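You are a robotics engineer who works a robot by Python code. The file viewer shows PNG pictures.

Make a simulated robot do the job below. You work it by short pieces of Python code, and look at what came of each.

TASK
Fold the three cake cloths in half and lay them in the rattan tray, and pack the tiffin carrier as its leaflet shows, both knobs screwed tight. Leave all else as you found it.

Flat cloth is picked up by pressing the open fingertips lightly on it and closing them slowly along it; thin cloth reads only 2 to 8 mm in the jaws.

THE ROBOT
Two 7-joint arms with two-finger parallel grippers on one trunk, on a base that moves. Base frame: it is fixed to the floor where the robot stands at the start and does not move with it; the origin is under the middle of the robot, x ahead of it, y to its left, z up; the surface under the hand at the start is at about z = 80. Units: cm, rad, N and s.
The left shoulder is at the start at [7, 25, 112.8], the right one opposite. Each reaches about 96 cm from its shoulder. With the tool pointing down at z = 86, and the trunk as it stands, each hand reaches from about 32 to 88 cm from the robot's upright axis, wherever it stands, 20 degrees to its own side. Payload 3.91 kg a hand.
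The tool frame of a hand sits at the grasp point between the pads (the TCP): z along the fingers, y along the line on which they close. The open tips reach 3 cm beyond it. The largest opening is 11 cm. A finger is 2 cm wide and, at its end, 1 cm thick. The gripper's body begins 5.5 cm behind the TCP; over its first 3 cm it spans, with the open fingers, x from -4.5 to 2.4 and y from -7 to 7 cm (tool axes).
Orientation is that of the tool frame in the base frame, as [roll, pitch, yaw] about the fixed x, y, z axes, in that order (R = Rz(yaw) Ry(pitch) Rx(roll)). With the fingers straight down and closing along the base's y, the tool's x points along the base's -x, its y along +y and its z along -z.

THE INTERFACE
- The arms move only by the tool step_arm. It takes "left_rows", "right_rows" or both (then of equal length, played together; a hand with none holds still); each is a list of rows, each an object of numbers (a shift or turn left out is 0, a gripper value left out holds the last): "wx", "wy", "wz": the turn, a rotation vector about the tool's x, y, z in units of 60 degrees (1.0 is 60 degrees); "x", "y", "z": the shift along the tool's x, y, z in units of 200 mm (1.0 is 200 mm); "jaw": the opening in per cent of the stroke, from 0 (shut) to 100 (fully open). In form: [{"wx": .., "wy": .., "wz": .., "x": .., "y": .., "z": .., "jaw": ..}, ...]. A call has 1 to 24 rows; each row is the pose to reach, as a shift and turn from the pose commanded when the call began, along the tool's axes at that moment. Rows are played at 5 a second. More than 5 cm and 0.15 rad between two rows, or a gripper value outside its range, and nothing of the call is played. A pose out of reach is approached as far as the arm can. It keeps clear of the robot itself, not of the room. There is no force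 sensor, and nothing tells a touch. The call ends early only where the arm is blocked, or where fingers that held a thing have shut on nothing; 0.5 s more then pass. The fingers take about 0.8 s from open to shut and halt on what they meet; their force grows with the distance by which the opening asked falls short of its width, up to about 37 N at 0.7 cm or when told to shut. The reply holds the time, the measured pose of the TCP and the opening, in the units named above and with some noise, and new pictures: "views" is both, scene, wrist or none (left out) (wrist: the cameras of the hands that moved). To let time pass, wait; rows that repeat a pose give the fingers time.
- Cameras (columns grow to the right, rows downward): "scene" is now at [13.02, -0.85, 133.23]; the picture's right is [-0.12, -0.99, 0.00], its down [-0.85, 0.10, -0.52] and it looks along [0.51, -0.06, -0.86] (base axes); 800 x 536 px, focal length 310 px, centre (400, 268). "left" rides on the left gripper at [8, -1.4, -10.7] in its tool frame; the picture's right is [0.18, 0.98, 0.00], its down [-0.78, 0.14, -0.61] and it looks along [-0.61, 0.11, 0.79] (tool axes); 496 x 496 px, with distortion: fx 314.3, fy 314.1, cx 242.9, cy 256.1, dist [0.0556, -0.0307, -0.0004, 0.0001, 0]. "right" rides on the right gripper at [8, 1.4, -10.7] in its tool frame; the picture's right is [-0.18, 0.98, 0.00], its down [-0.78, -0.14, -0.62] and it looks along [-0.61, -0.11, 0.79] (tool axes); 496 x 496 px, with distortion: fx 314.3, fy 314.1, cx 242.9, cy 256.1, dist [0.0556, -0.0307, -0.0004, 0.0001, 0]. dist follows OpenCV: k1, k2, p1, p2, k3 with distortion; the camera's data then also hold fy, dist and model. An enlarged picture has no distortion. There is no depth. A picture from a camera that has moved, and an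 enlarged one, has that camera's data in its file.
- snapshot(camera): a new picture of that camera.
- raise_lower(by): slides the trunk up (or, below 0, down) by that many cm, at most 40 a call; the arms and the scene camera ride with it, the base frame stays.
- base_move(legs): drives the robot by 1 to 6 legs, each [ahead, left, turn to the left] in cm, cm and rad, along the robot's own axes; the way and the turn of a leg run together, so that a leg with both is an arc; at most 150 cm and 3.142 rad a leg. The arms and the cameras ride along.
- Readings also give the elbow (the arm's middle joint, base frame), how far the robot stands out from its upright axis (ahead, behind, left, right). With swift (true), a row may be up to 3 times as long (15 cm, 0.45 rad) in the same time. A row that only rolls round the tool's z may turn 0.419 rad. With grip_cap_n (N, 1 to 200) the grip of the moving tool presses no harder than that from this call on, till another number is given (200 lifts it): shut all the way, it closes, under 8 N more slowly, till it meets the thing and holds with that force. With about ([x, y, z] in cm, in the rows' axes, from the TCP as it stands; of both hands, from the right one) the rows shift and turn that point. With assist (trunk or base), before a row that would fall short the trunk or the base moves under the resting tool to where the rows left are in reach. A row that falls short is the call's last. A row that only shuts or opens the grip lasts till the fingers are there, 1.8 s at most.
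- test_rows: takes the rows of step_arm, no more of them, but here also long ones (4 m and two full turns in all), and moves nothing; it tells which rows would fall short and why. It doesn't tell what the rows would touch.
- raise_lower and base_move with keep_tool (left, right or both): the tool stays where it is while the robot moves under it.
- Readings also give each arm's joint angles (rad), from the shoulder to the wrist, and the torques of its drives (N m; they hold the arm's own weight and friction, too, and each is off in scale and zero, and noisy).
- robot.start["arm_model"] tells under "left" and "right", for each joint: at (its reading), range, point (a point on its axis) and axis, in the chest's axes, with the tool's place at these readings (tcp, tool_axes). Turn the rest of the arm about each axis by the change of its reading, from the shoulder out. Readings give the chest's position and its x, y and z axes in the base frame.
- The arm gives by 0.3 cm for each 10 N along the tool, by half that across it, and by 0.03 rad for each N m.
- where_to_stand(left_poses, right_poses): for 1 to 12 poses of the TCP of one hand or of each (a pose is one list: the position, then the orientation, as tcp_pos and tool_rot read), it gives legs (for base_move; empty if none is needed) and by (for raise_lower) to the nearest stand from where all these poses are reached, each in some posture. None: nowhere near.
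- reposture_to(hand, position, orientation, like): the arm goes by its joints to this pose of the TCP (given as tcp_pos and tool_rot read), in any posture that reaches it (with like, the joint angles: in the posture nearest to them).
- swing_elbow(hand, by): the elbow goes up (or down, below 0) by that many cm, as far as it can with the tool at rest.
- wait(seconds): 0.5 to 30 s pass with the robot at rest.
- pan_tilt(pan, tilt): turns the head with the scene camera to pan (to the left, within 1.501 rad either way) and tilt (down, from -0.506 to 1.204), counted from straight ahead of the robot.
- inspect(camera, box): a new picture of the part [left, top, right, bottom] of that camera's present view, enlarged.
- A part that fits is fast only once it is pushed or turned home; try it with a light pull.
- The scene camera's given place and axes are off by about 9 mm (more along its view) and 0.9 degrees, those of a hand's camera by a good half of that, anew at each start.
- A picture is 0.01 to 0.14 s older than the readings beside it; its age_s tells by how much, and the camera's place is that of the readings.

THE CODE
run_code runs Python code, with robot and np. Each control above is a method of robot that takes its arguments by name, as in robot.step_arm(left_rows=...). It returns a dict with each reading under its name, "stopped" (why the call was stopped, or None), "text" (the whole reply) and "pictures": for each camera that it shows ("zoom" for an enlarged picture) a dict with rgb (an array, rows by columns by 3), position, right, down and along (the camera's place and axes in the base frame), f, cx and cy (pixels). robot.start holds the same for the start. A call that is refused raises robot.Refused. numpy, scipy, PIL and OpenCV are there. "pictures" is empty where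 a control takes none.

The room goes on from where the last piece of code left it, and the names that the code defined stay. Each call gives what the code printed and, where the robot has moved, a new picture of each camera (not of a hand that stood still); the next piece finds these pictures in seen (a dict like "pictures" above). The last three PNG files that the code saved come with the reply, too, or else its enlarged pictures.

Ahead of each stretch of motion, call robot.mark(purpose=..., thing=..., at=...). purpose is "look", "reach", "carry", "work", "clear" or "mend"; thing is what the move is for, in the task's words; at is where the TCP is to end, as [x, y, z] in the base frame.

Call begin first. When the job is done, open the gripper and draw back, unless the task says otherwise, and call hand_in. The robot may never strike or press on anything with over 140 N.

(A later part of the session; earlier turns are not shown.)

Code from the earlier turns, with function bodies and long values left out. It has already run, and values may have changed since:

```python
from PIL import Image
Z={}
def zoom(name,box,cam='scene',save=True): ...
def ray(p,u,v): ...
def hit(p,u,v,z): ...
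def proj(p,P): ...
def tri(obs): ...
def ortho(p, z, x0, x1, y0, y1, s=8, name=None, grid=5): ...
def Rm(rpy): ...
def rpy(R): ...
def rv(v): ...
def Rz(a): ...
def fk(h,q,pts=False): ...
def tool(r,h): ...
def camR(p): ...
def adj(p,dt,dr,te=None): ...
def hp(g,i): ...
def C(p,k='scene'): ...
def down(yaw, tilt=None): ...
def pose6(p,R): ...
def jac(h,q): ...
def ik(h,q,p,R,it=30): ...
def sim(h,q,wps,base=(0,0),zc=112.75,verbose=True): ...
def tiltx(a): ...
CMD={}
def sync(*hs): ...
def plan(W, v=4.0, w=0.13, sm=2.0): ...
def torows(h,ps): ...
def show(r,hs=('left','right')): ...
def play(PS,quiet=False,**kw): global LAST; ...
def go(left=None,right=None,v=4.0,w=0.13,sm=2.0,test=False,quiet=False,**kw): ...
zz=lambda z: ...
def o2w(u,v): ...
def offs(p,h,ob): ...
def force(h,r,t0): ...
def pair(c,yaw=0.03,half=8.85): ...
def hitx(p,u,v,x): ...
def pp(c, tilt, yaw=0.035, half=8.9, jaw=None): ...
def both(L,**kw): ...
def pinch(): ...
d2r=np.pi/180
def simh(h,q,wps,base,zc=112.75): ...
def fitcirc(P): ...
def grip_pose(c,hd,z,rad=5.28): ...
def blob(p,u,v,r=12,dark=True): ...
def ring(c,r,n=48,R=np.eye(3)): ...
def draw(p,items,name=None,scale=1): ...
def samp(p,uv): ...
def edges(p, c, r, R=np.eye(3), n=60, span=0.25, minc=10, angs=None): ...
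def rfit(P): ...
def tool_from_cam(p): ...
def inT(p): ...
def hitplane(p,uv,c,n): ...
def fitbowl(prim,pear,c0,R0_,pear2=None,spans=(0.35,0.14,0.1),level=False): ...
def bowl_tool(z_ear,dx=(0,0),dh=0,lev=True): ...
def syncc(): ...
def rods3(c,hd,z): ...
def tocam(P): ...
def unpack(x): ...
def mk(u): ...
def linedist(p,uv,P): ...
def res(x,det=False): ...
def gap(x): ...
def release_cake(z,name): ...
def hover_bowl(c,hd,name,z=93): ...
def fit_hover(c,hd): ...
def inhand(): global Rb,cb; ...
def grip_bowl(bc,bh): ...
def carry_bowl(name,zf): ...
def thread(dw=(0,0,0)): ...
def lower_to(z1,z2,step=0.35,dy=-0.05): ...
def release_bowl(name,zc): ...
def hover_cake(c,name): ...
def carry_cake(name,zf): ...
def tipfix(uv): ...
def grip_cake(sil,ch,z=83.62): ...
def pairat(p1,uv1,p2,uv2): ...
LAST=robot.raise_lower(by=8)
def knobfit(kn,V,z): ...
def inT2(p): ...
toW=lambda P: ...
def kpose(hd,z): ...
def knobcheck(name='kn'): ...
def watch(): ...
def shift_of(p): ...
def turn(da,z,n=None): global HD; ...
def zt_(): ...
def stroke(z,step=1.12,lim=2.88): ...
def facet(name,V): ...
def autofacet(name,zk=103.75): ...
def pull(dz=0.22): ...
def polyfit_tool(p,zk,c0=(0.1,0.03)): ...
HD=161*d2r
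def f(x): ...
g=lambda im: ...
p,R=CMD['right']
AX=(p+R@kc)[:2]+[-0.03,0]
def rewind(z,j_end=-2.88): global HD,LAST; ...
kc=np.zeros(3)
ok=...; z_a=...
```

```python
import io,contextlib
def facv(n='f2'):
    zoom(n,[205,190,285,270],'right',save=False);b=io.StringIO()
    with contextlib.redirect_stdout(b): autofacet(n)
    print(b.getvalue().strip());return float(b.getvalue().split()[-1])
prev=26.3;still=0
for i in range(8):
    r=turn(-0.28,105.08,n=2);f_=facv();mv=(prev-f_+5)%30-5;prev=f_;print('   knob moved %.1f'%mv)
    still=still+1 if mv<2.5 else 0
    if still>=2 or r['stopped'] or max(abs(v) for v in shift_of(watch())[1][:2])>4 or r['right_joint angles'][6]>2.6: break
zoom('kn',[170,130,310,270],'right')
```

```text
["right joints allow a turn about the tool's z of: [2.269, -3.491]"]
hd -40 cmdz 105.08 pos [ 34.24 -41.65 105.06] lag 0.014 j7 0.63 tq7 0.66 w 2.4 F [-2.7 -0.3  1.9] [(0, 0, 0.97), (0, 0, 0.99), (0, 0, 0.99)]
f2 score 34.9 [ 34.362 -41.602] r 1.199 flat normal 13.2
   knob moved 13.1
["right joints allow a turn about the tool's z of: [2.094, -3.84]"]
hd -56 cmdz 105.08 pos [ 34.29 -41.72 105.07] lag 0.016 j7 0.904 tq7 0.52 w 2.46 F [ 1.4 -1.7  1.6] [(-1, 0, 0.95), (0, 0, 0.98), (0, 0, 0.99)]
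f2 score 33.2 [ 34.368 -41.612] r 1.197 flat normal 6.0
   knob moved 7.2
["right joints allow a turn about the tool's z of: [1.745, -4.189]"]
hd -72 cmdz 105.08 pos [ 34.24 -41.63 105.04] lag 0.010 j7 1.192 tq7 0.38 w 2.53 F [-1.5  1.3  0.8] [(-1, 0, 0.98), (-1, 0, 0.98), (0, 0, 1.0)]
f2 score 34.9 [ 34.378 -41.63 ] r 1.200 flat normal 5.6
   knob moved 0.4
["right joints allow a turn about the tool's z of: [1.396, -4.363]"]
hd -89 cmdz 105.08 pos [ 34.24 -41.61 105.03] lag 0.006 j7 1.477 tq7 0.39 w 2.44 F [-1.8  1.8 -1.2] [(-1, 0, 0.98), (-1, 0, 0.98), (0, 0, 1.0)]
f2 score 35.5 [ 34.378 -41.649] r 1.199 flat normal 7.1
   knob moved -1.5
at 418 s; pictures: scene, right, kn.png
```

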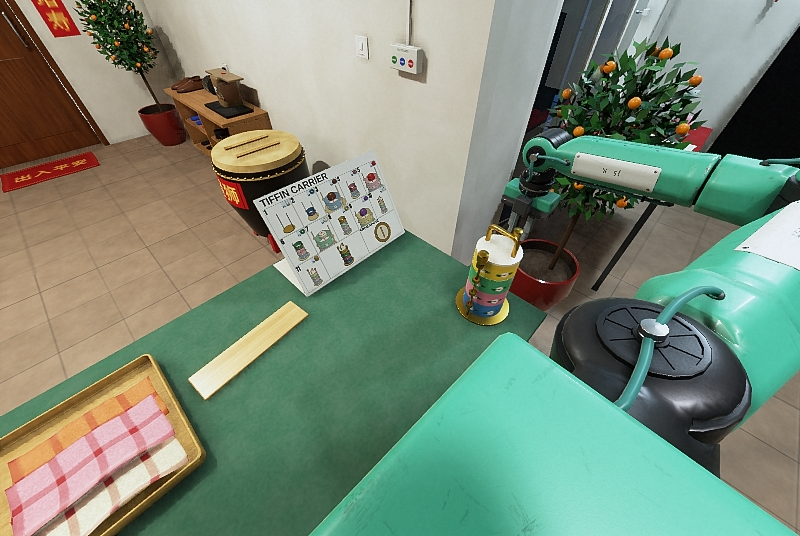

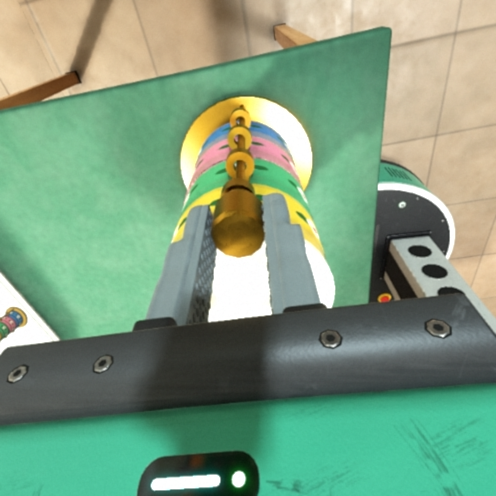

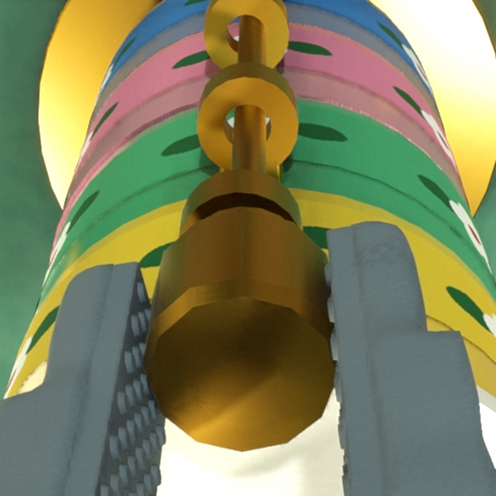

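```python
for i in range(2):
    r=turn(-0.25,105.08,n=2);f_=facv();mv=(prev-f_+5)%30-5;prev=f_;print('   knob moved %.1f'%mv)
zoom('kn',[170,130,310,270],'right')
```

```text
["right joints allow a turn about the tool's z of: [1.222, -4.712]"]
hd -103 cmdz 105.08 pos [ 34.25 -41.6  105.04] lag 0.017 j7 1.717 tq7 0.58 w 2.44 F [-1.6  0.6  0.3] [(0, 0, 0.95), (-1, 0, 0.99), (-1, 0, 1.0)]
f2 score 33.3 [ 34.384 -41.63 ] r 1.206 flat normal 1.5
   knob moved 5.6
["right joints allow a turn about the tool's z of: [0.873, -4.887]"]
hd -117 cmdz 105.08 pos [ 34.25 -41.64 105.03] lag 0.012 j7 1.969 tq7 0.46 w 2.53 F [-1.2  0.5 -1.8] [(-1, 0, 0.96), (-1, 0, 1.0), (0, 0, 0.99)]
f2 score 31.8 [ 34.37  -41.658] r 1.204 flat normal 1.4
   knob moved 0.1
at 420 s; pictures: scene, right, kn.png
```

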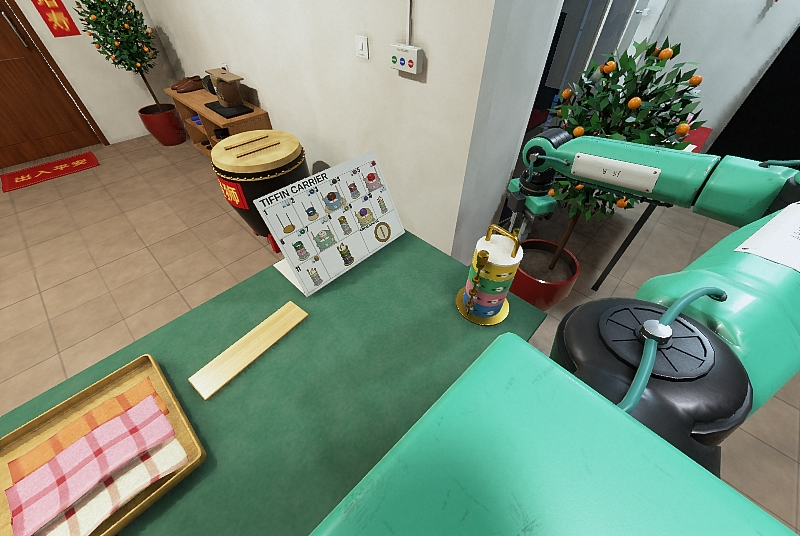

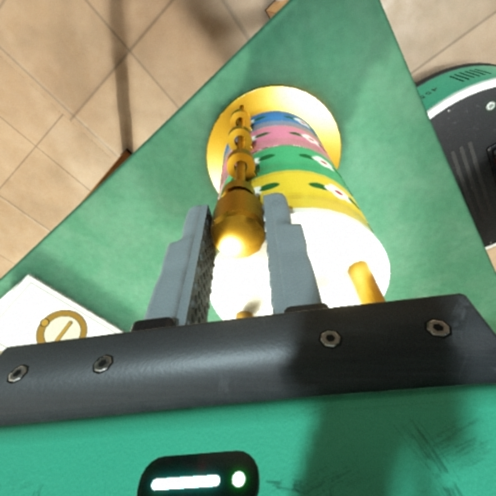

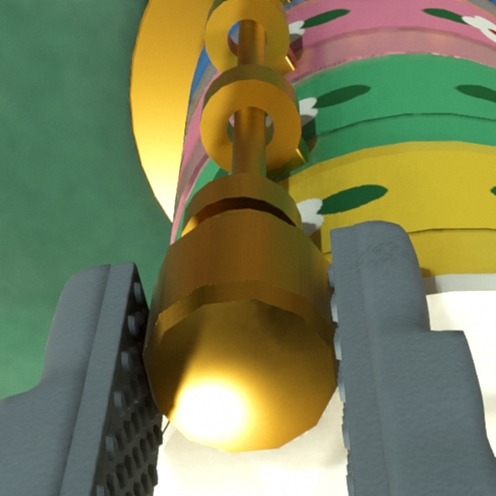

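```python
r=turn(-0.55,105.08,n=4);f_=facv();mv=(prev-f_+5)%30-5;prev=f_;print('   knob moved %.1f'%mv)
r=turn(-0.25,105.08,n=2);f_=facv();mv=(prev-f_+5)%30-5;prev=f_;print('   knob moved %.1f'%mv)
zoom('kn',[170,130,310,270],'right')
```

```text
["right joints allow a turn about the tool's z of: [0.349, -5.411]"]
hd -149 cmdz 105.08 pos [ 34.32 -41.59 105.06] lag 0.010 j7 2.524 tq7 0.44 w 2.44 F [1.6 0.1 0.6] [(-1, 0, 0.93), (-1, 1, 0.98), (0, -1, 0.98)]
f2 score 40.8 [ 34.379 -41.679] r 1.208 flat normal 0.6
   knob moved 0.8
["right joints allow a turn about the tool's z of: [0.175, -5.76]"]
hd -163 cmdz 105.08 pos [ 34.27 -41.64 105.04] lag 0.011 j7 2.773 tq7 0.5 w 2.51 F [ 2.3 -1.6 -0.8] [(-1, 0, 0.95), (-1, 0, 0.99), (0, 0, 0.99)]
f2 score 37.6 [ 34.377 -41.677] r 1.204 flat normal 1.0
   knob moved -0.4
at 422 s; pictures: scene, right, kn.png
```

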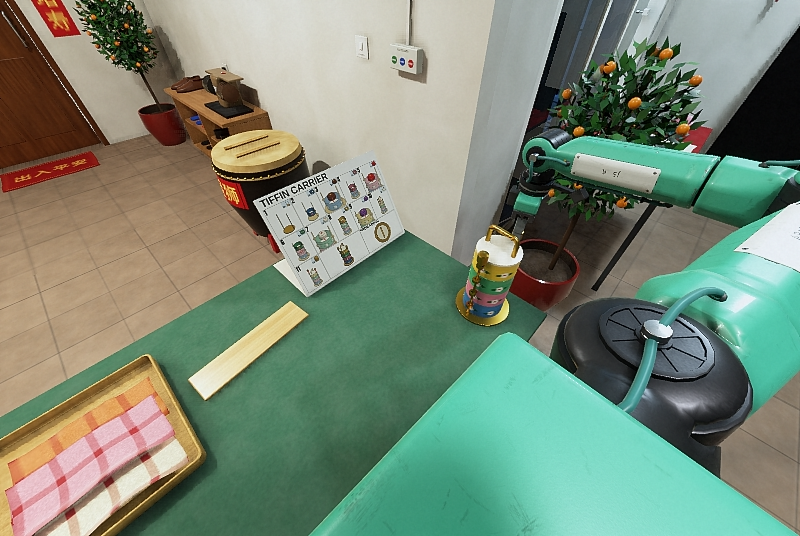

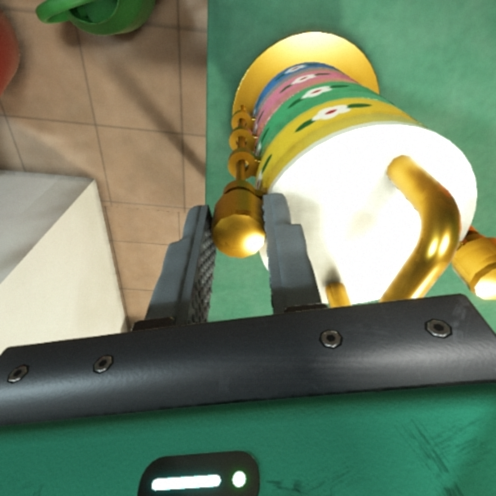

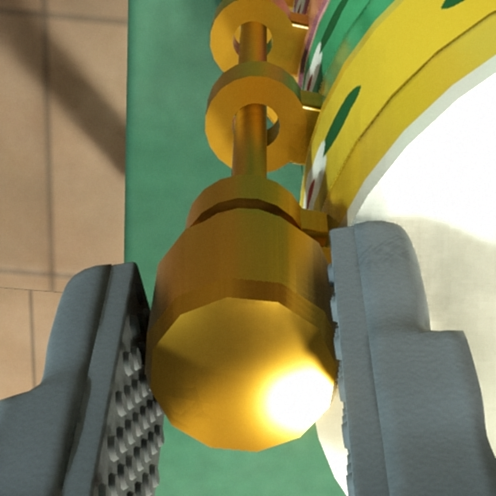

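```python
robot.mark(purpose='work',thing='far knob of the tiffin carrier (light pull check)',at=[34.35,-41.62,105.3])
rise=pull()
print(rise, LAST['right_gripper_width'])
zoom('k2pull',[150,130,340,320],'right')
zoom('k2scene',[420,200,580,350])
```

```text
["right joints allow a turn about the tool's z of: [0.175, -5.76]"]
pull: rose 0.008912083020319983 of 0.22 F [-0.605  1.128 -4.9  ]
0.008912083020319983 2.51
at 423 s; pictures: scene, k2pull.png, k2scene.png
```

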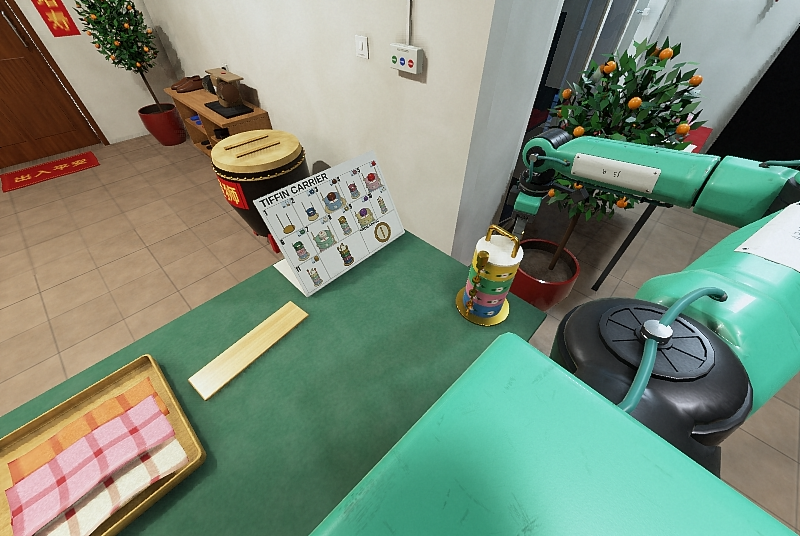

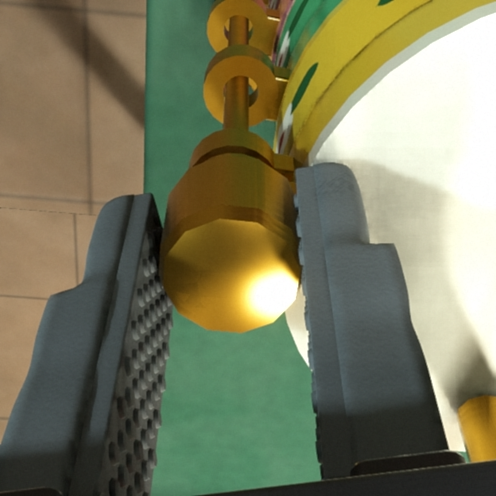

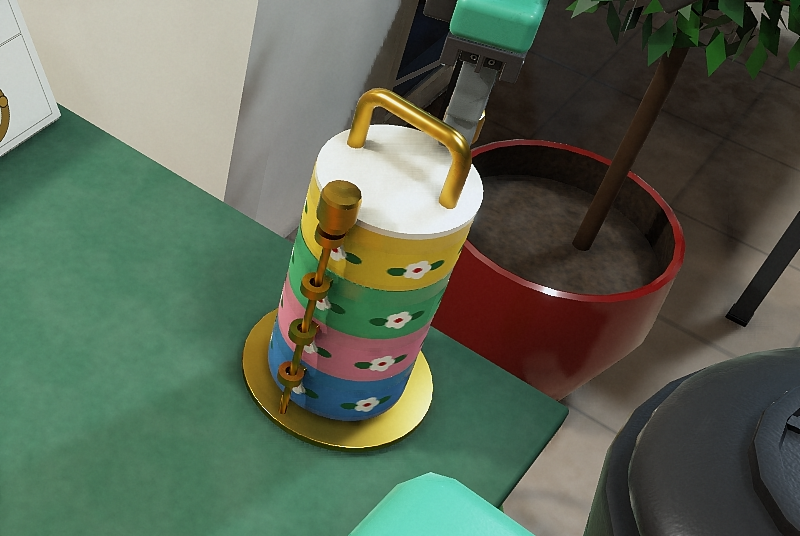

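```python
robot.mark(purpose='reach',thing='near knob of the tiffin carrier (final tightening)',at=[35.29,-28.42,105.1])
p,R=CMD['right']
play({'right':[(np.r_[AX,105.1],R,34)]},quiet=True)
A1=np.array([35.29,-28.42])
r=go(right=[(np.r_[AX,112.2],down(-130*d2r),34),(np.array([34.8,-35,112.6]),down(-92*d2r),34),(np.r_[A1,112.2],down(-55*d2r),34),(np.r_[A1,107.6],down(-24.5*d2r),34)],v=2.5,w=0.13,sm=1.5)
AXk=np.array([35.32,-28.36])
zoom('k1a',[150,130,340,320],'right')
print(shift_of(watch()))
```

```text
["right joints allow a turn about the tool's z of: [0.175, -5.76]"]
["right joints allow a turn about the tool's z of: [2.269, -3.665]"]
t 428.4 rows 21
r [ 35.18 -28.37 107.56] rot [ 3.138 -0.003 -0.424] w 3.72 d [-0.11  0.05 -0.04] dr [-0.005 -0.001  0.004] 
  q [1.4, 1.799, -1.468, 2.11, -1.576, 1.496, 0.733] elb [-0.88, -37.48, 129.4] tq [1.23, 2.58, 5.85, 2.86, -0.42, 0.2, 0.19]
[(-1, 0, 0.95), (-1, 0, 1.0), (-1, 0, 0.99)]
at 428 s; pictures: scene, right, k1a.png
```

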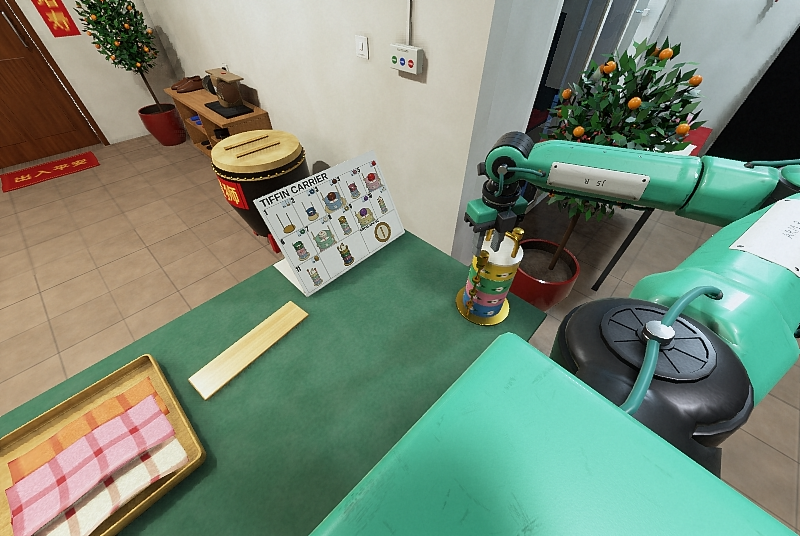

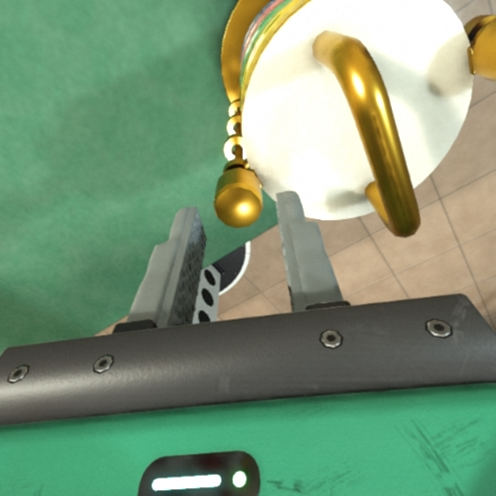

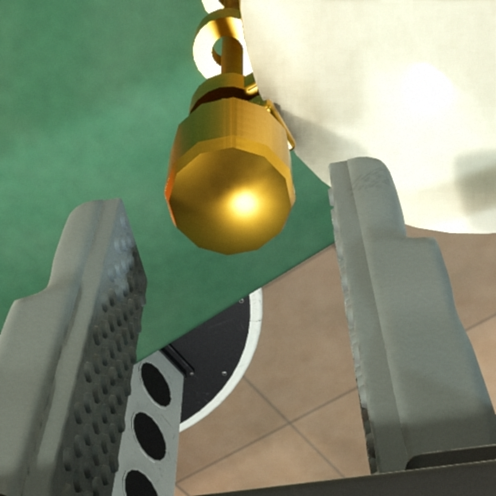

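```python
c=C(Z['k1a'])
print(hit(c,230,196,103.75) if hit.__code__.co_argcount==4 else hit(c,(230,196),103.75))
print(zt_(),CMD['right'][0])
```

```text
[ 36.475 -28.124 103.75 ]
[ 35.302 -28.307 107.522] [ 35.29 -28.42 107.6 ]
at 428 s; pictures: none, as the robot has not moved
```

```python
print(hit(C(Z['k1a'],'right2'),230,196,103.75))
autofacet('k1a')
```

```text
[ 35.538 -28.409 103.75 ]
k1a score 35.7 [ 35.399 -28.311] r 1.198 flat normal 7.6
at 428 s; pictures: none, as the robot has not moved
```

```python
AX=np.array([35.32,-28.39]);kc=np.zeros(3);HD=-22.5*d2r;AXk=np.array([35.38,-28.33])
r=go(right=[(np.r_[AX,105.1],down(HD),34)],v=1.5,sm=0)
t0={'right':np.array(LAST['right_joint torques'])}
r=play({'right':[(np.r_[AX,105.1],down(HD),0)]});print(zt_())
robot.mark(purpose='work',thing='near knob of the tiffin carrier (screw tight)',at=[35.32,-28.39,105.1])
facv('g0')
turn(-0.56,105.1);facv('g1')
Image.fromarray(np.hstack([Z['g0']['rgb'],Z['g1']['rgb']])).save('g01.png')
```

```text
["right joints allow a turn about the tool's z of: [2.269, -3.665]"]
t 429.2 rows 2
r [ 35.19 -28.38 105.03] rot [-3.138 -0.004 -0.393] w 3.72 d [-0.13  0.01 -0.07] dr [ 0.002 -0.005 -0.   ] 
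  q [1.363, 1.796, -1.51, 2.103, -1.604, 1.419, 0.702] elb [-0.69, -37.51, 129.59] tq [1.09, 3.38, 5.8, 3.69, -0.52, 0.2, 0.23]
["right joints allow a turn about the tool's z of: [2.269, -3.665]"]
t 429.7 rows 1
r [ 35.18 -28.39 105.08] rot [-3.138 -0.002 -0.393] w 2.44 d [-0.14  0.   -0.02] dr [ 0.003 -0.003 -0.   ] 
  q [1.363, 1.794, -1.508, 2.103, -1.602, 1.422, 0.702] elb [-0.7, -37.61, 129.59] tq [1.82, 1.84, 6.07, 3.91, -0.46, -0.12, 0.11]
[ 35.28  -28.322 105.066]
g0 score 38.5 [ 35.34  -28.353] r 1.203 flat normal 8.0
["right joints allow a turn about the tool's z of: [1.745, -4.189]"]
hd -55 cmdz 105.1 pos [ 35.21 -28.36 105.08] lag 0.007 j7 1.257 tq7 0.44 w 2.53 F [-3.4 -1.2  1.4] [(-1, 0, 0.96), (-2, 1, 0.98), (-1, -1, 0.98)]
g1 score 36.7 [ 35.371 -28.366] r 1.204 flat normal 8.5
at 431 s; pictures: scene, right, g01.png
```

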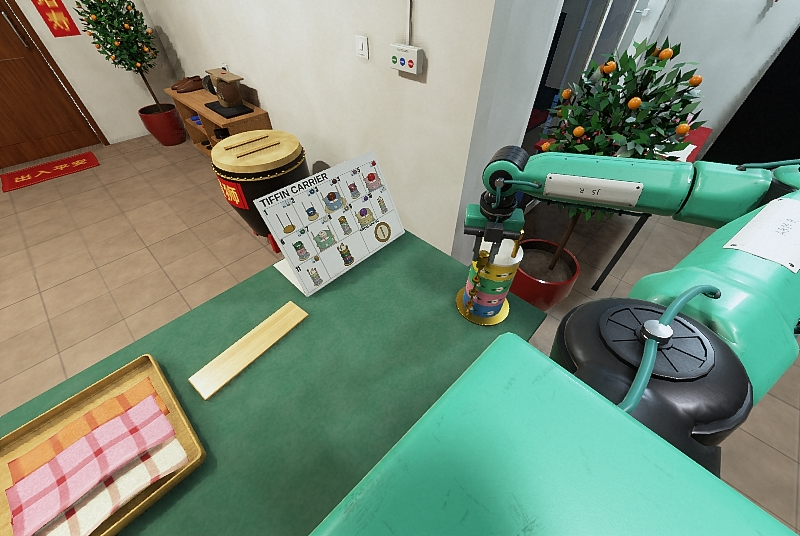

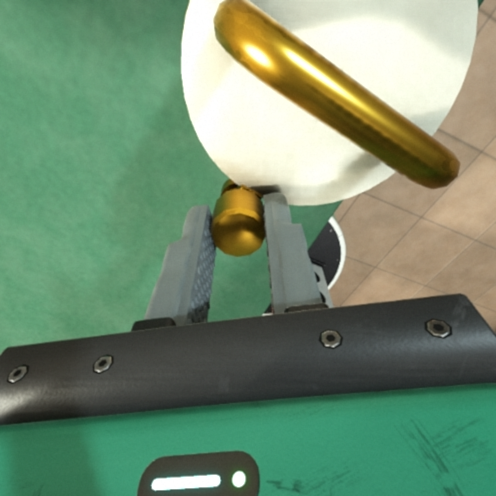

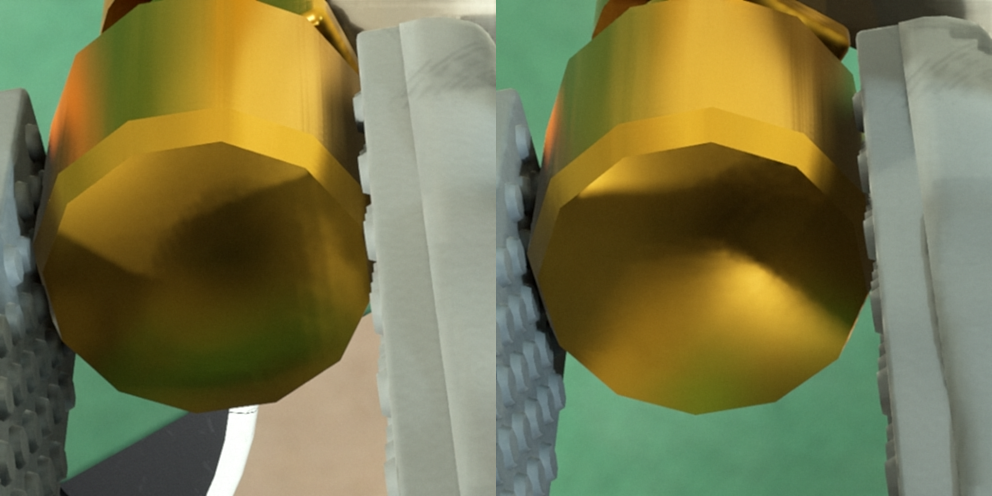

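```python
turn(-0.28,105.1);facv('g2')
turn(-0.42,105.1);facv('g3')
Image.fromarray(np.hstack([Z['g2']['rgb'],Z['g3']['rgb']])).save('g23.png')
```

```text
["right joints allow a turn about the tool's z of: [1.396, -4.538]"]
hd -71 cmdz 105.1 pos [ 35.19 -28.28 105.07] lag 0.012 j7 1.536 tq7 0.37 w 2.46 F [-1.8 -0.3  0.5] [(-1, 0, 0.93), (-1, 0, 0.99), (0, 0, 0.98)]
g2 score 38.9 [ 35.383 -28.373] r 1.202 flat normal 6.8
["right joints allow a turn about the tool's z of: [1.047, -4.887]"]
hd -95 cmdz 105.1 pos [ 35.26 -28.35 105.07] lag 0.016 j7 1.946 tq7 0.42 w 2.53 F [2.3 0.4 0.2] [(-1, -1, 0.94), (-1, 0, 0.99), (-1, 0, 0.99)]
g3 score 38.2 [ 35.392 -28.372] r 1.204 flat normal 6.6
at 433 s; pictures: scene, right, g23.png
```

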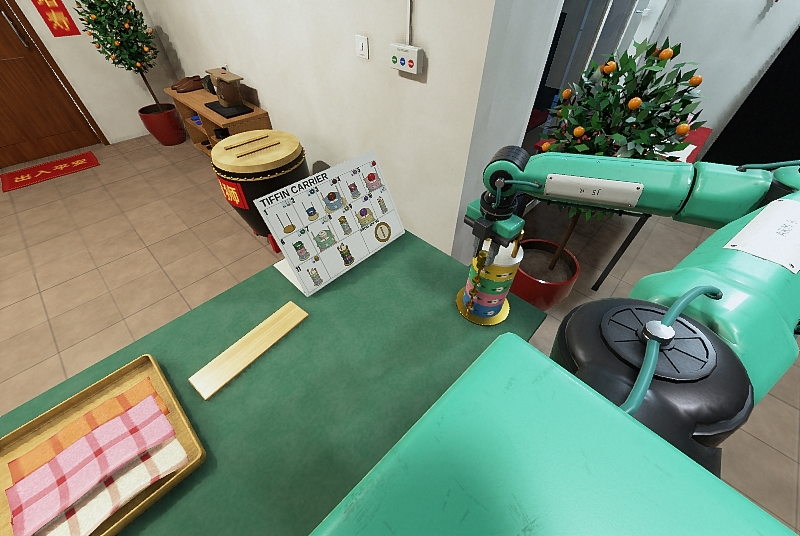

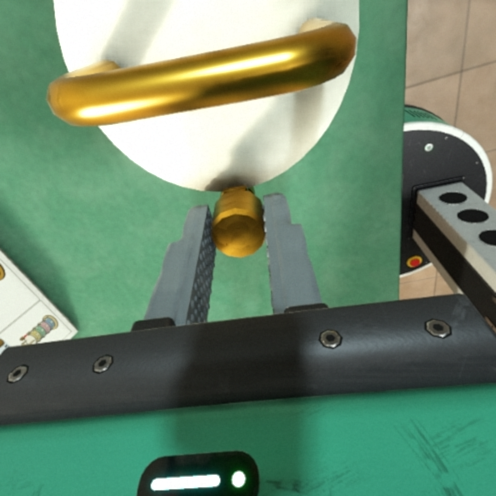

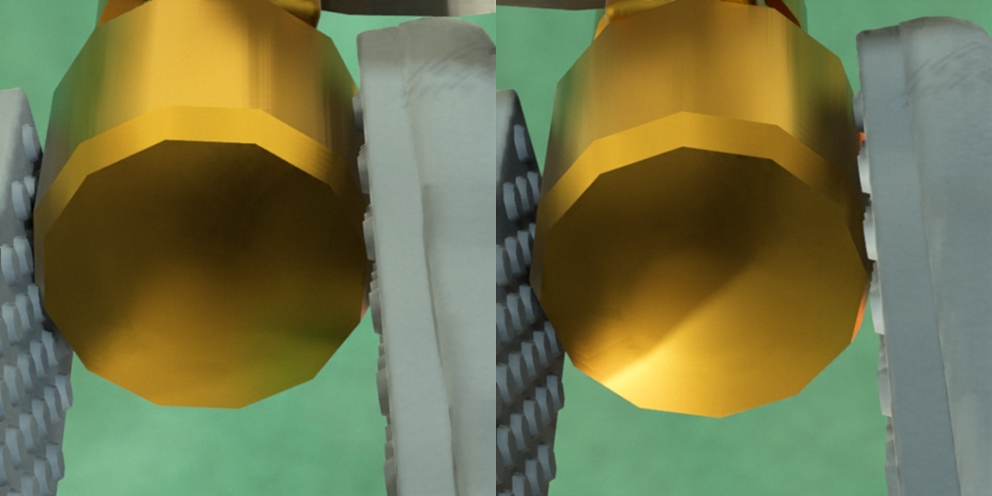

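```python
robot.mark(purpose='clear',thing='tiffin carrier',at=[35.5,-16,118])
R=CMD['right'][1]
play({'right':[(np.r_[AX,105.1],R,40)]},quiet=True)
r=go(right=[(np.r_[AX,112.5],R,45),(np.array([35.5,-16,118]),R,90)],v=3.0,sm=2.0)
print(shift_of(watch()))
zoom('fin1',[430,205,560,335]);zoom('fin2',[0,340,240,536]);zoom('fin3',[245,145,415,305])
```

```text
["right joints allow a turn about the tool's z of: [1.047, -4.887]"]
["right joints allow a turn about the tool's z of: [0.524, -5.236]"]
t 435.6 rows 9
r [ 35.21 -15.89 117.93] rot [-3.138 -0.005 -1.649] w 9.9 d [-0.29  0.11 -0.07] dr [-0.005 -0.003  0.004] 
  q [1.496, 1.607, -1.197, 2.313, -1.372, 1.785, 2.372] elb [6.5, -38.22, 128.7] tq [3.96, -0.35, 4.63, 1.77, -0.39, 0.3, 0.24]
[(0, 0, 0.92), (-1, 1, 0.99), (0, 0, 0.98)]
at 436 s; pictures: scene, right, fin1.png, fin2.png, fin3.png
```

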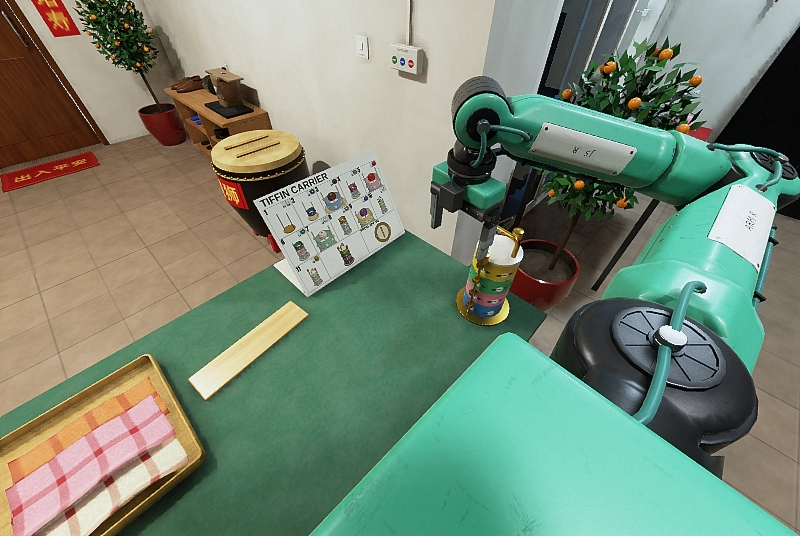

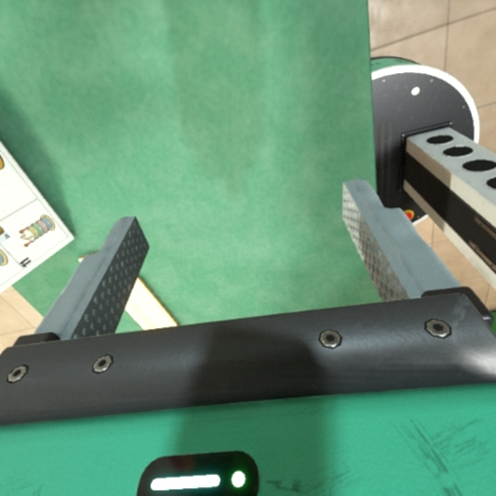

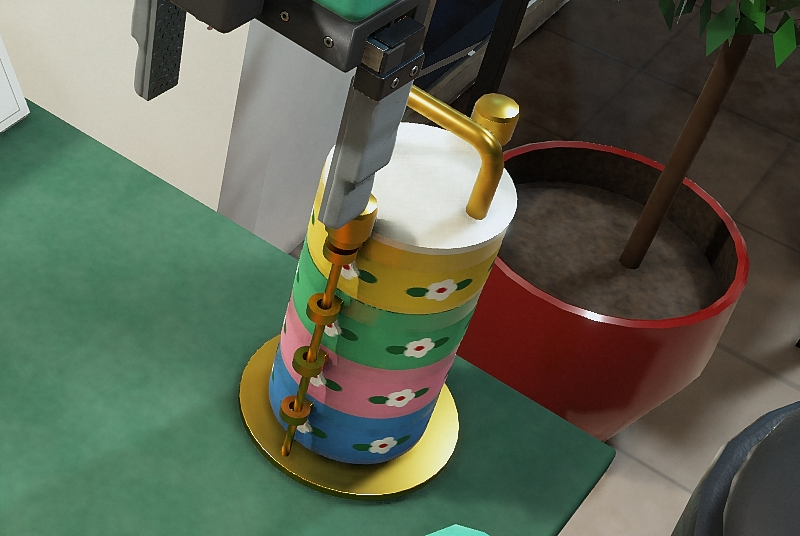

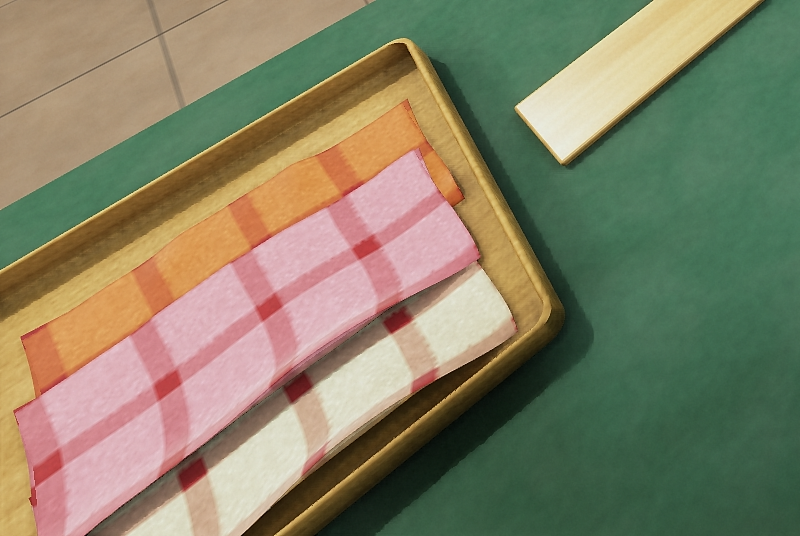

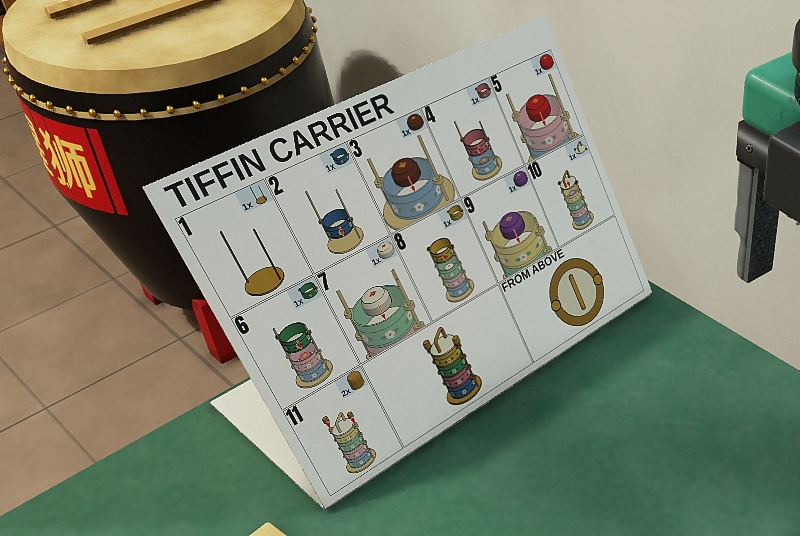

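Request:
hand_in()

```text
Handed in.
```

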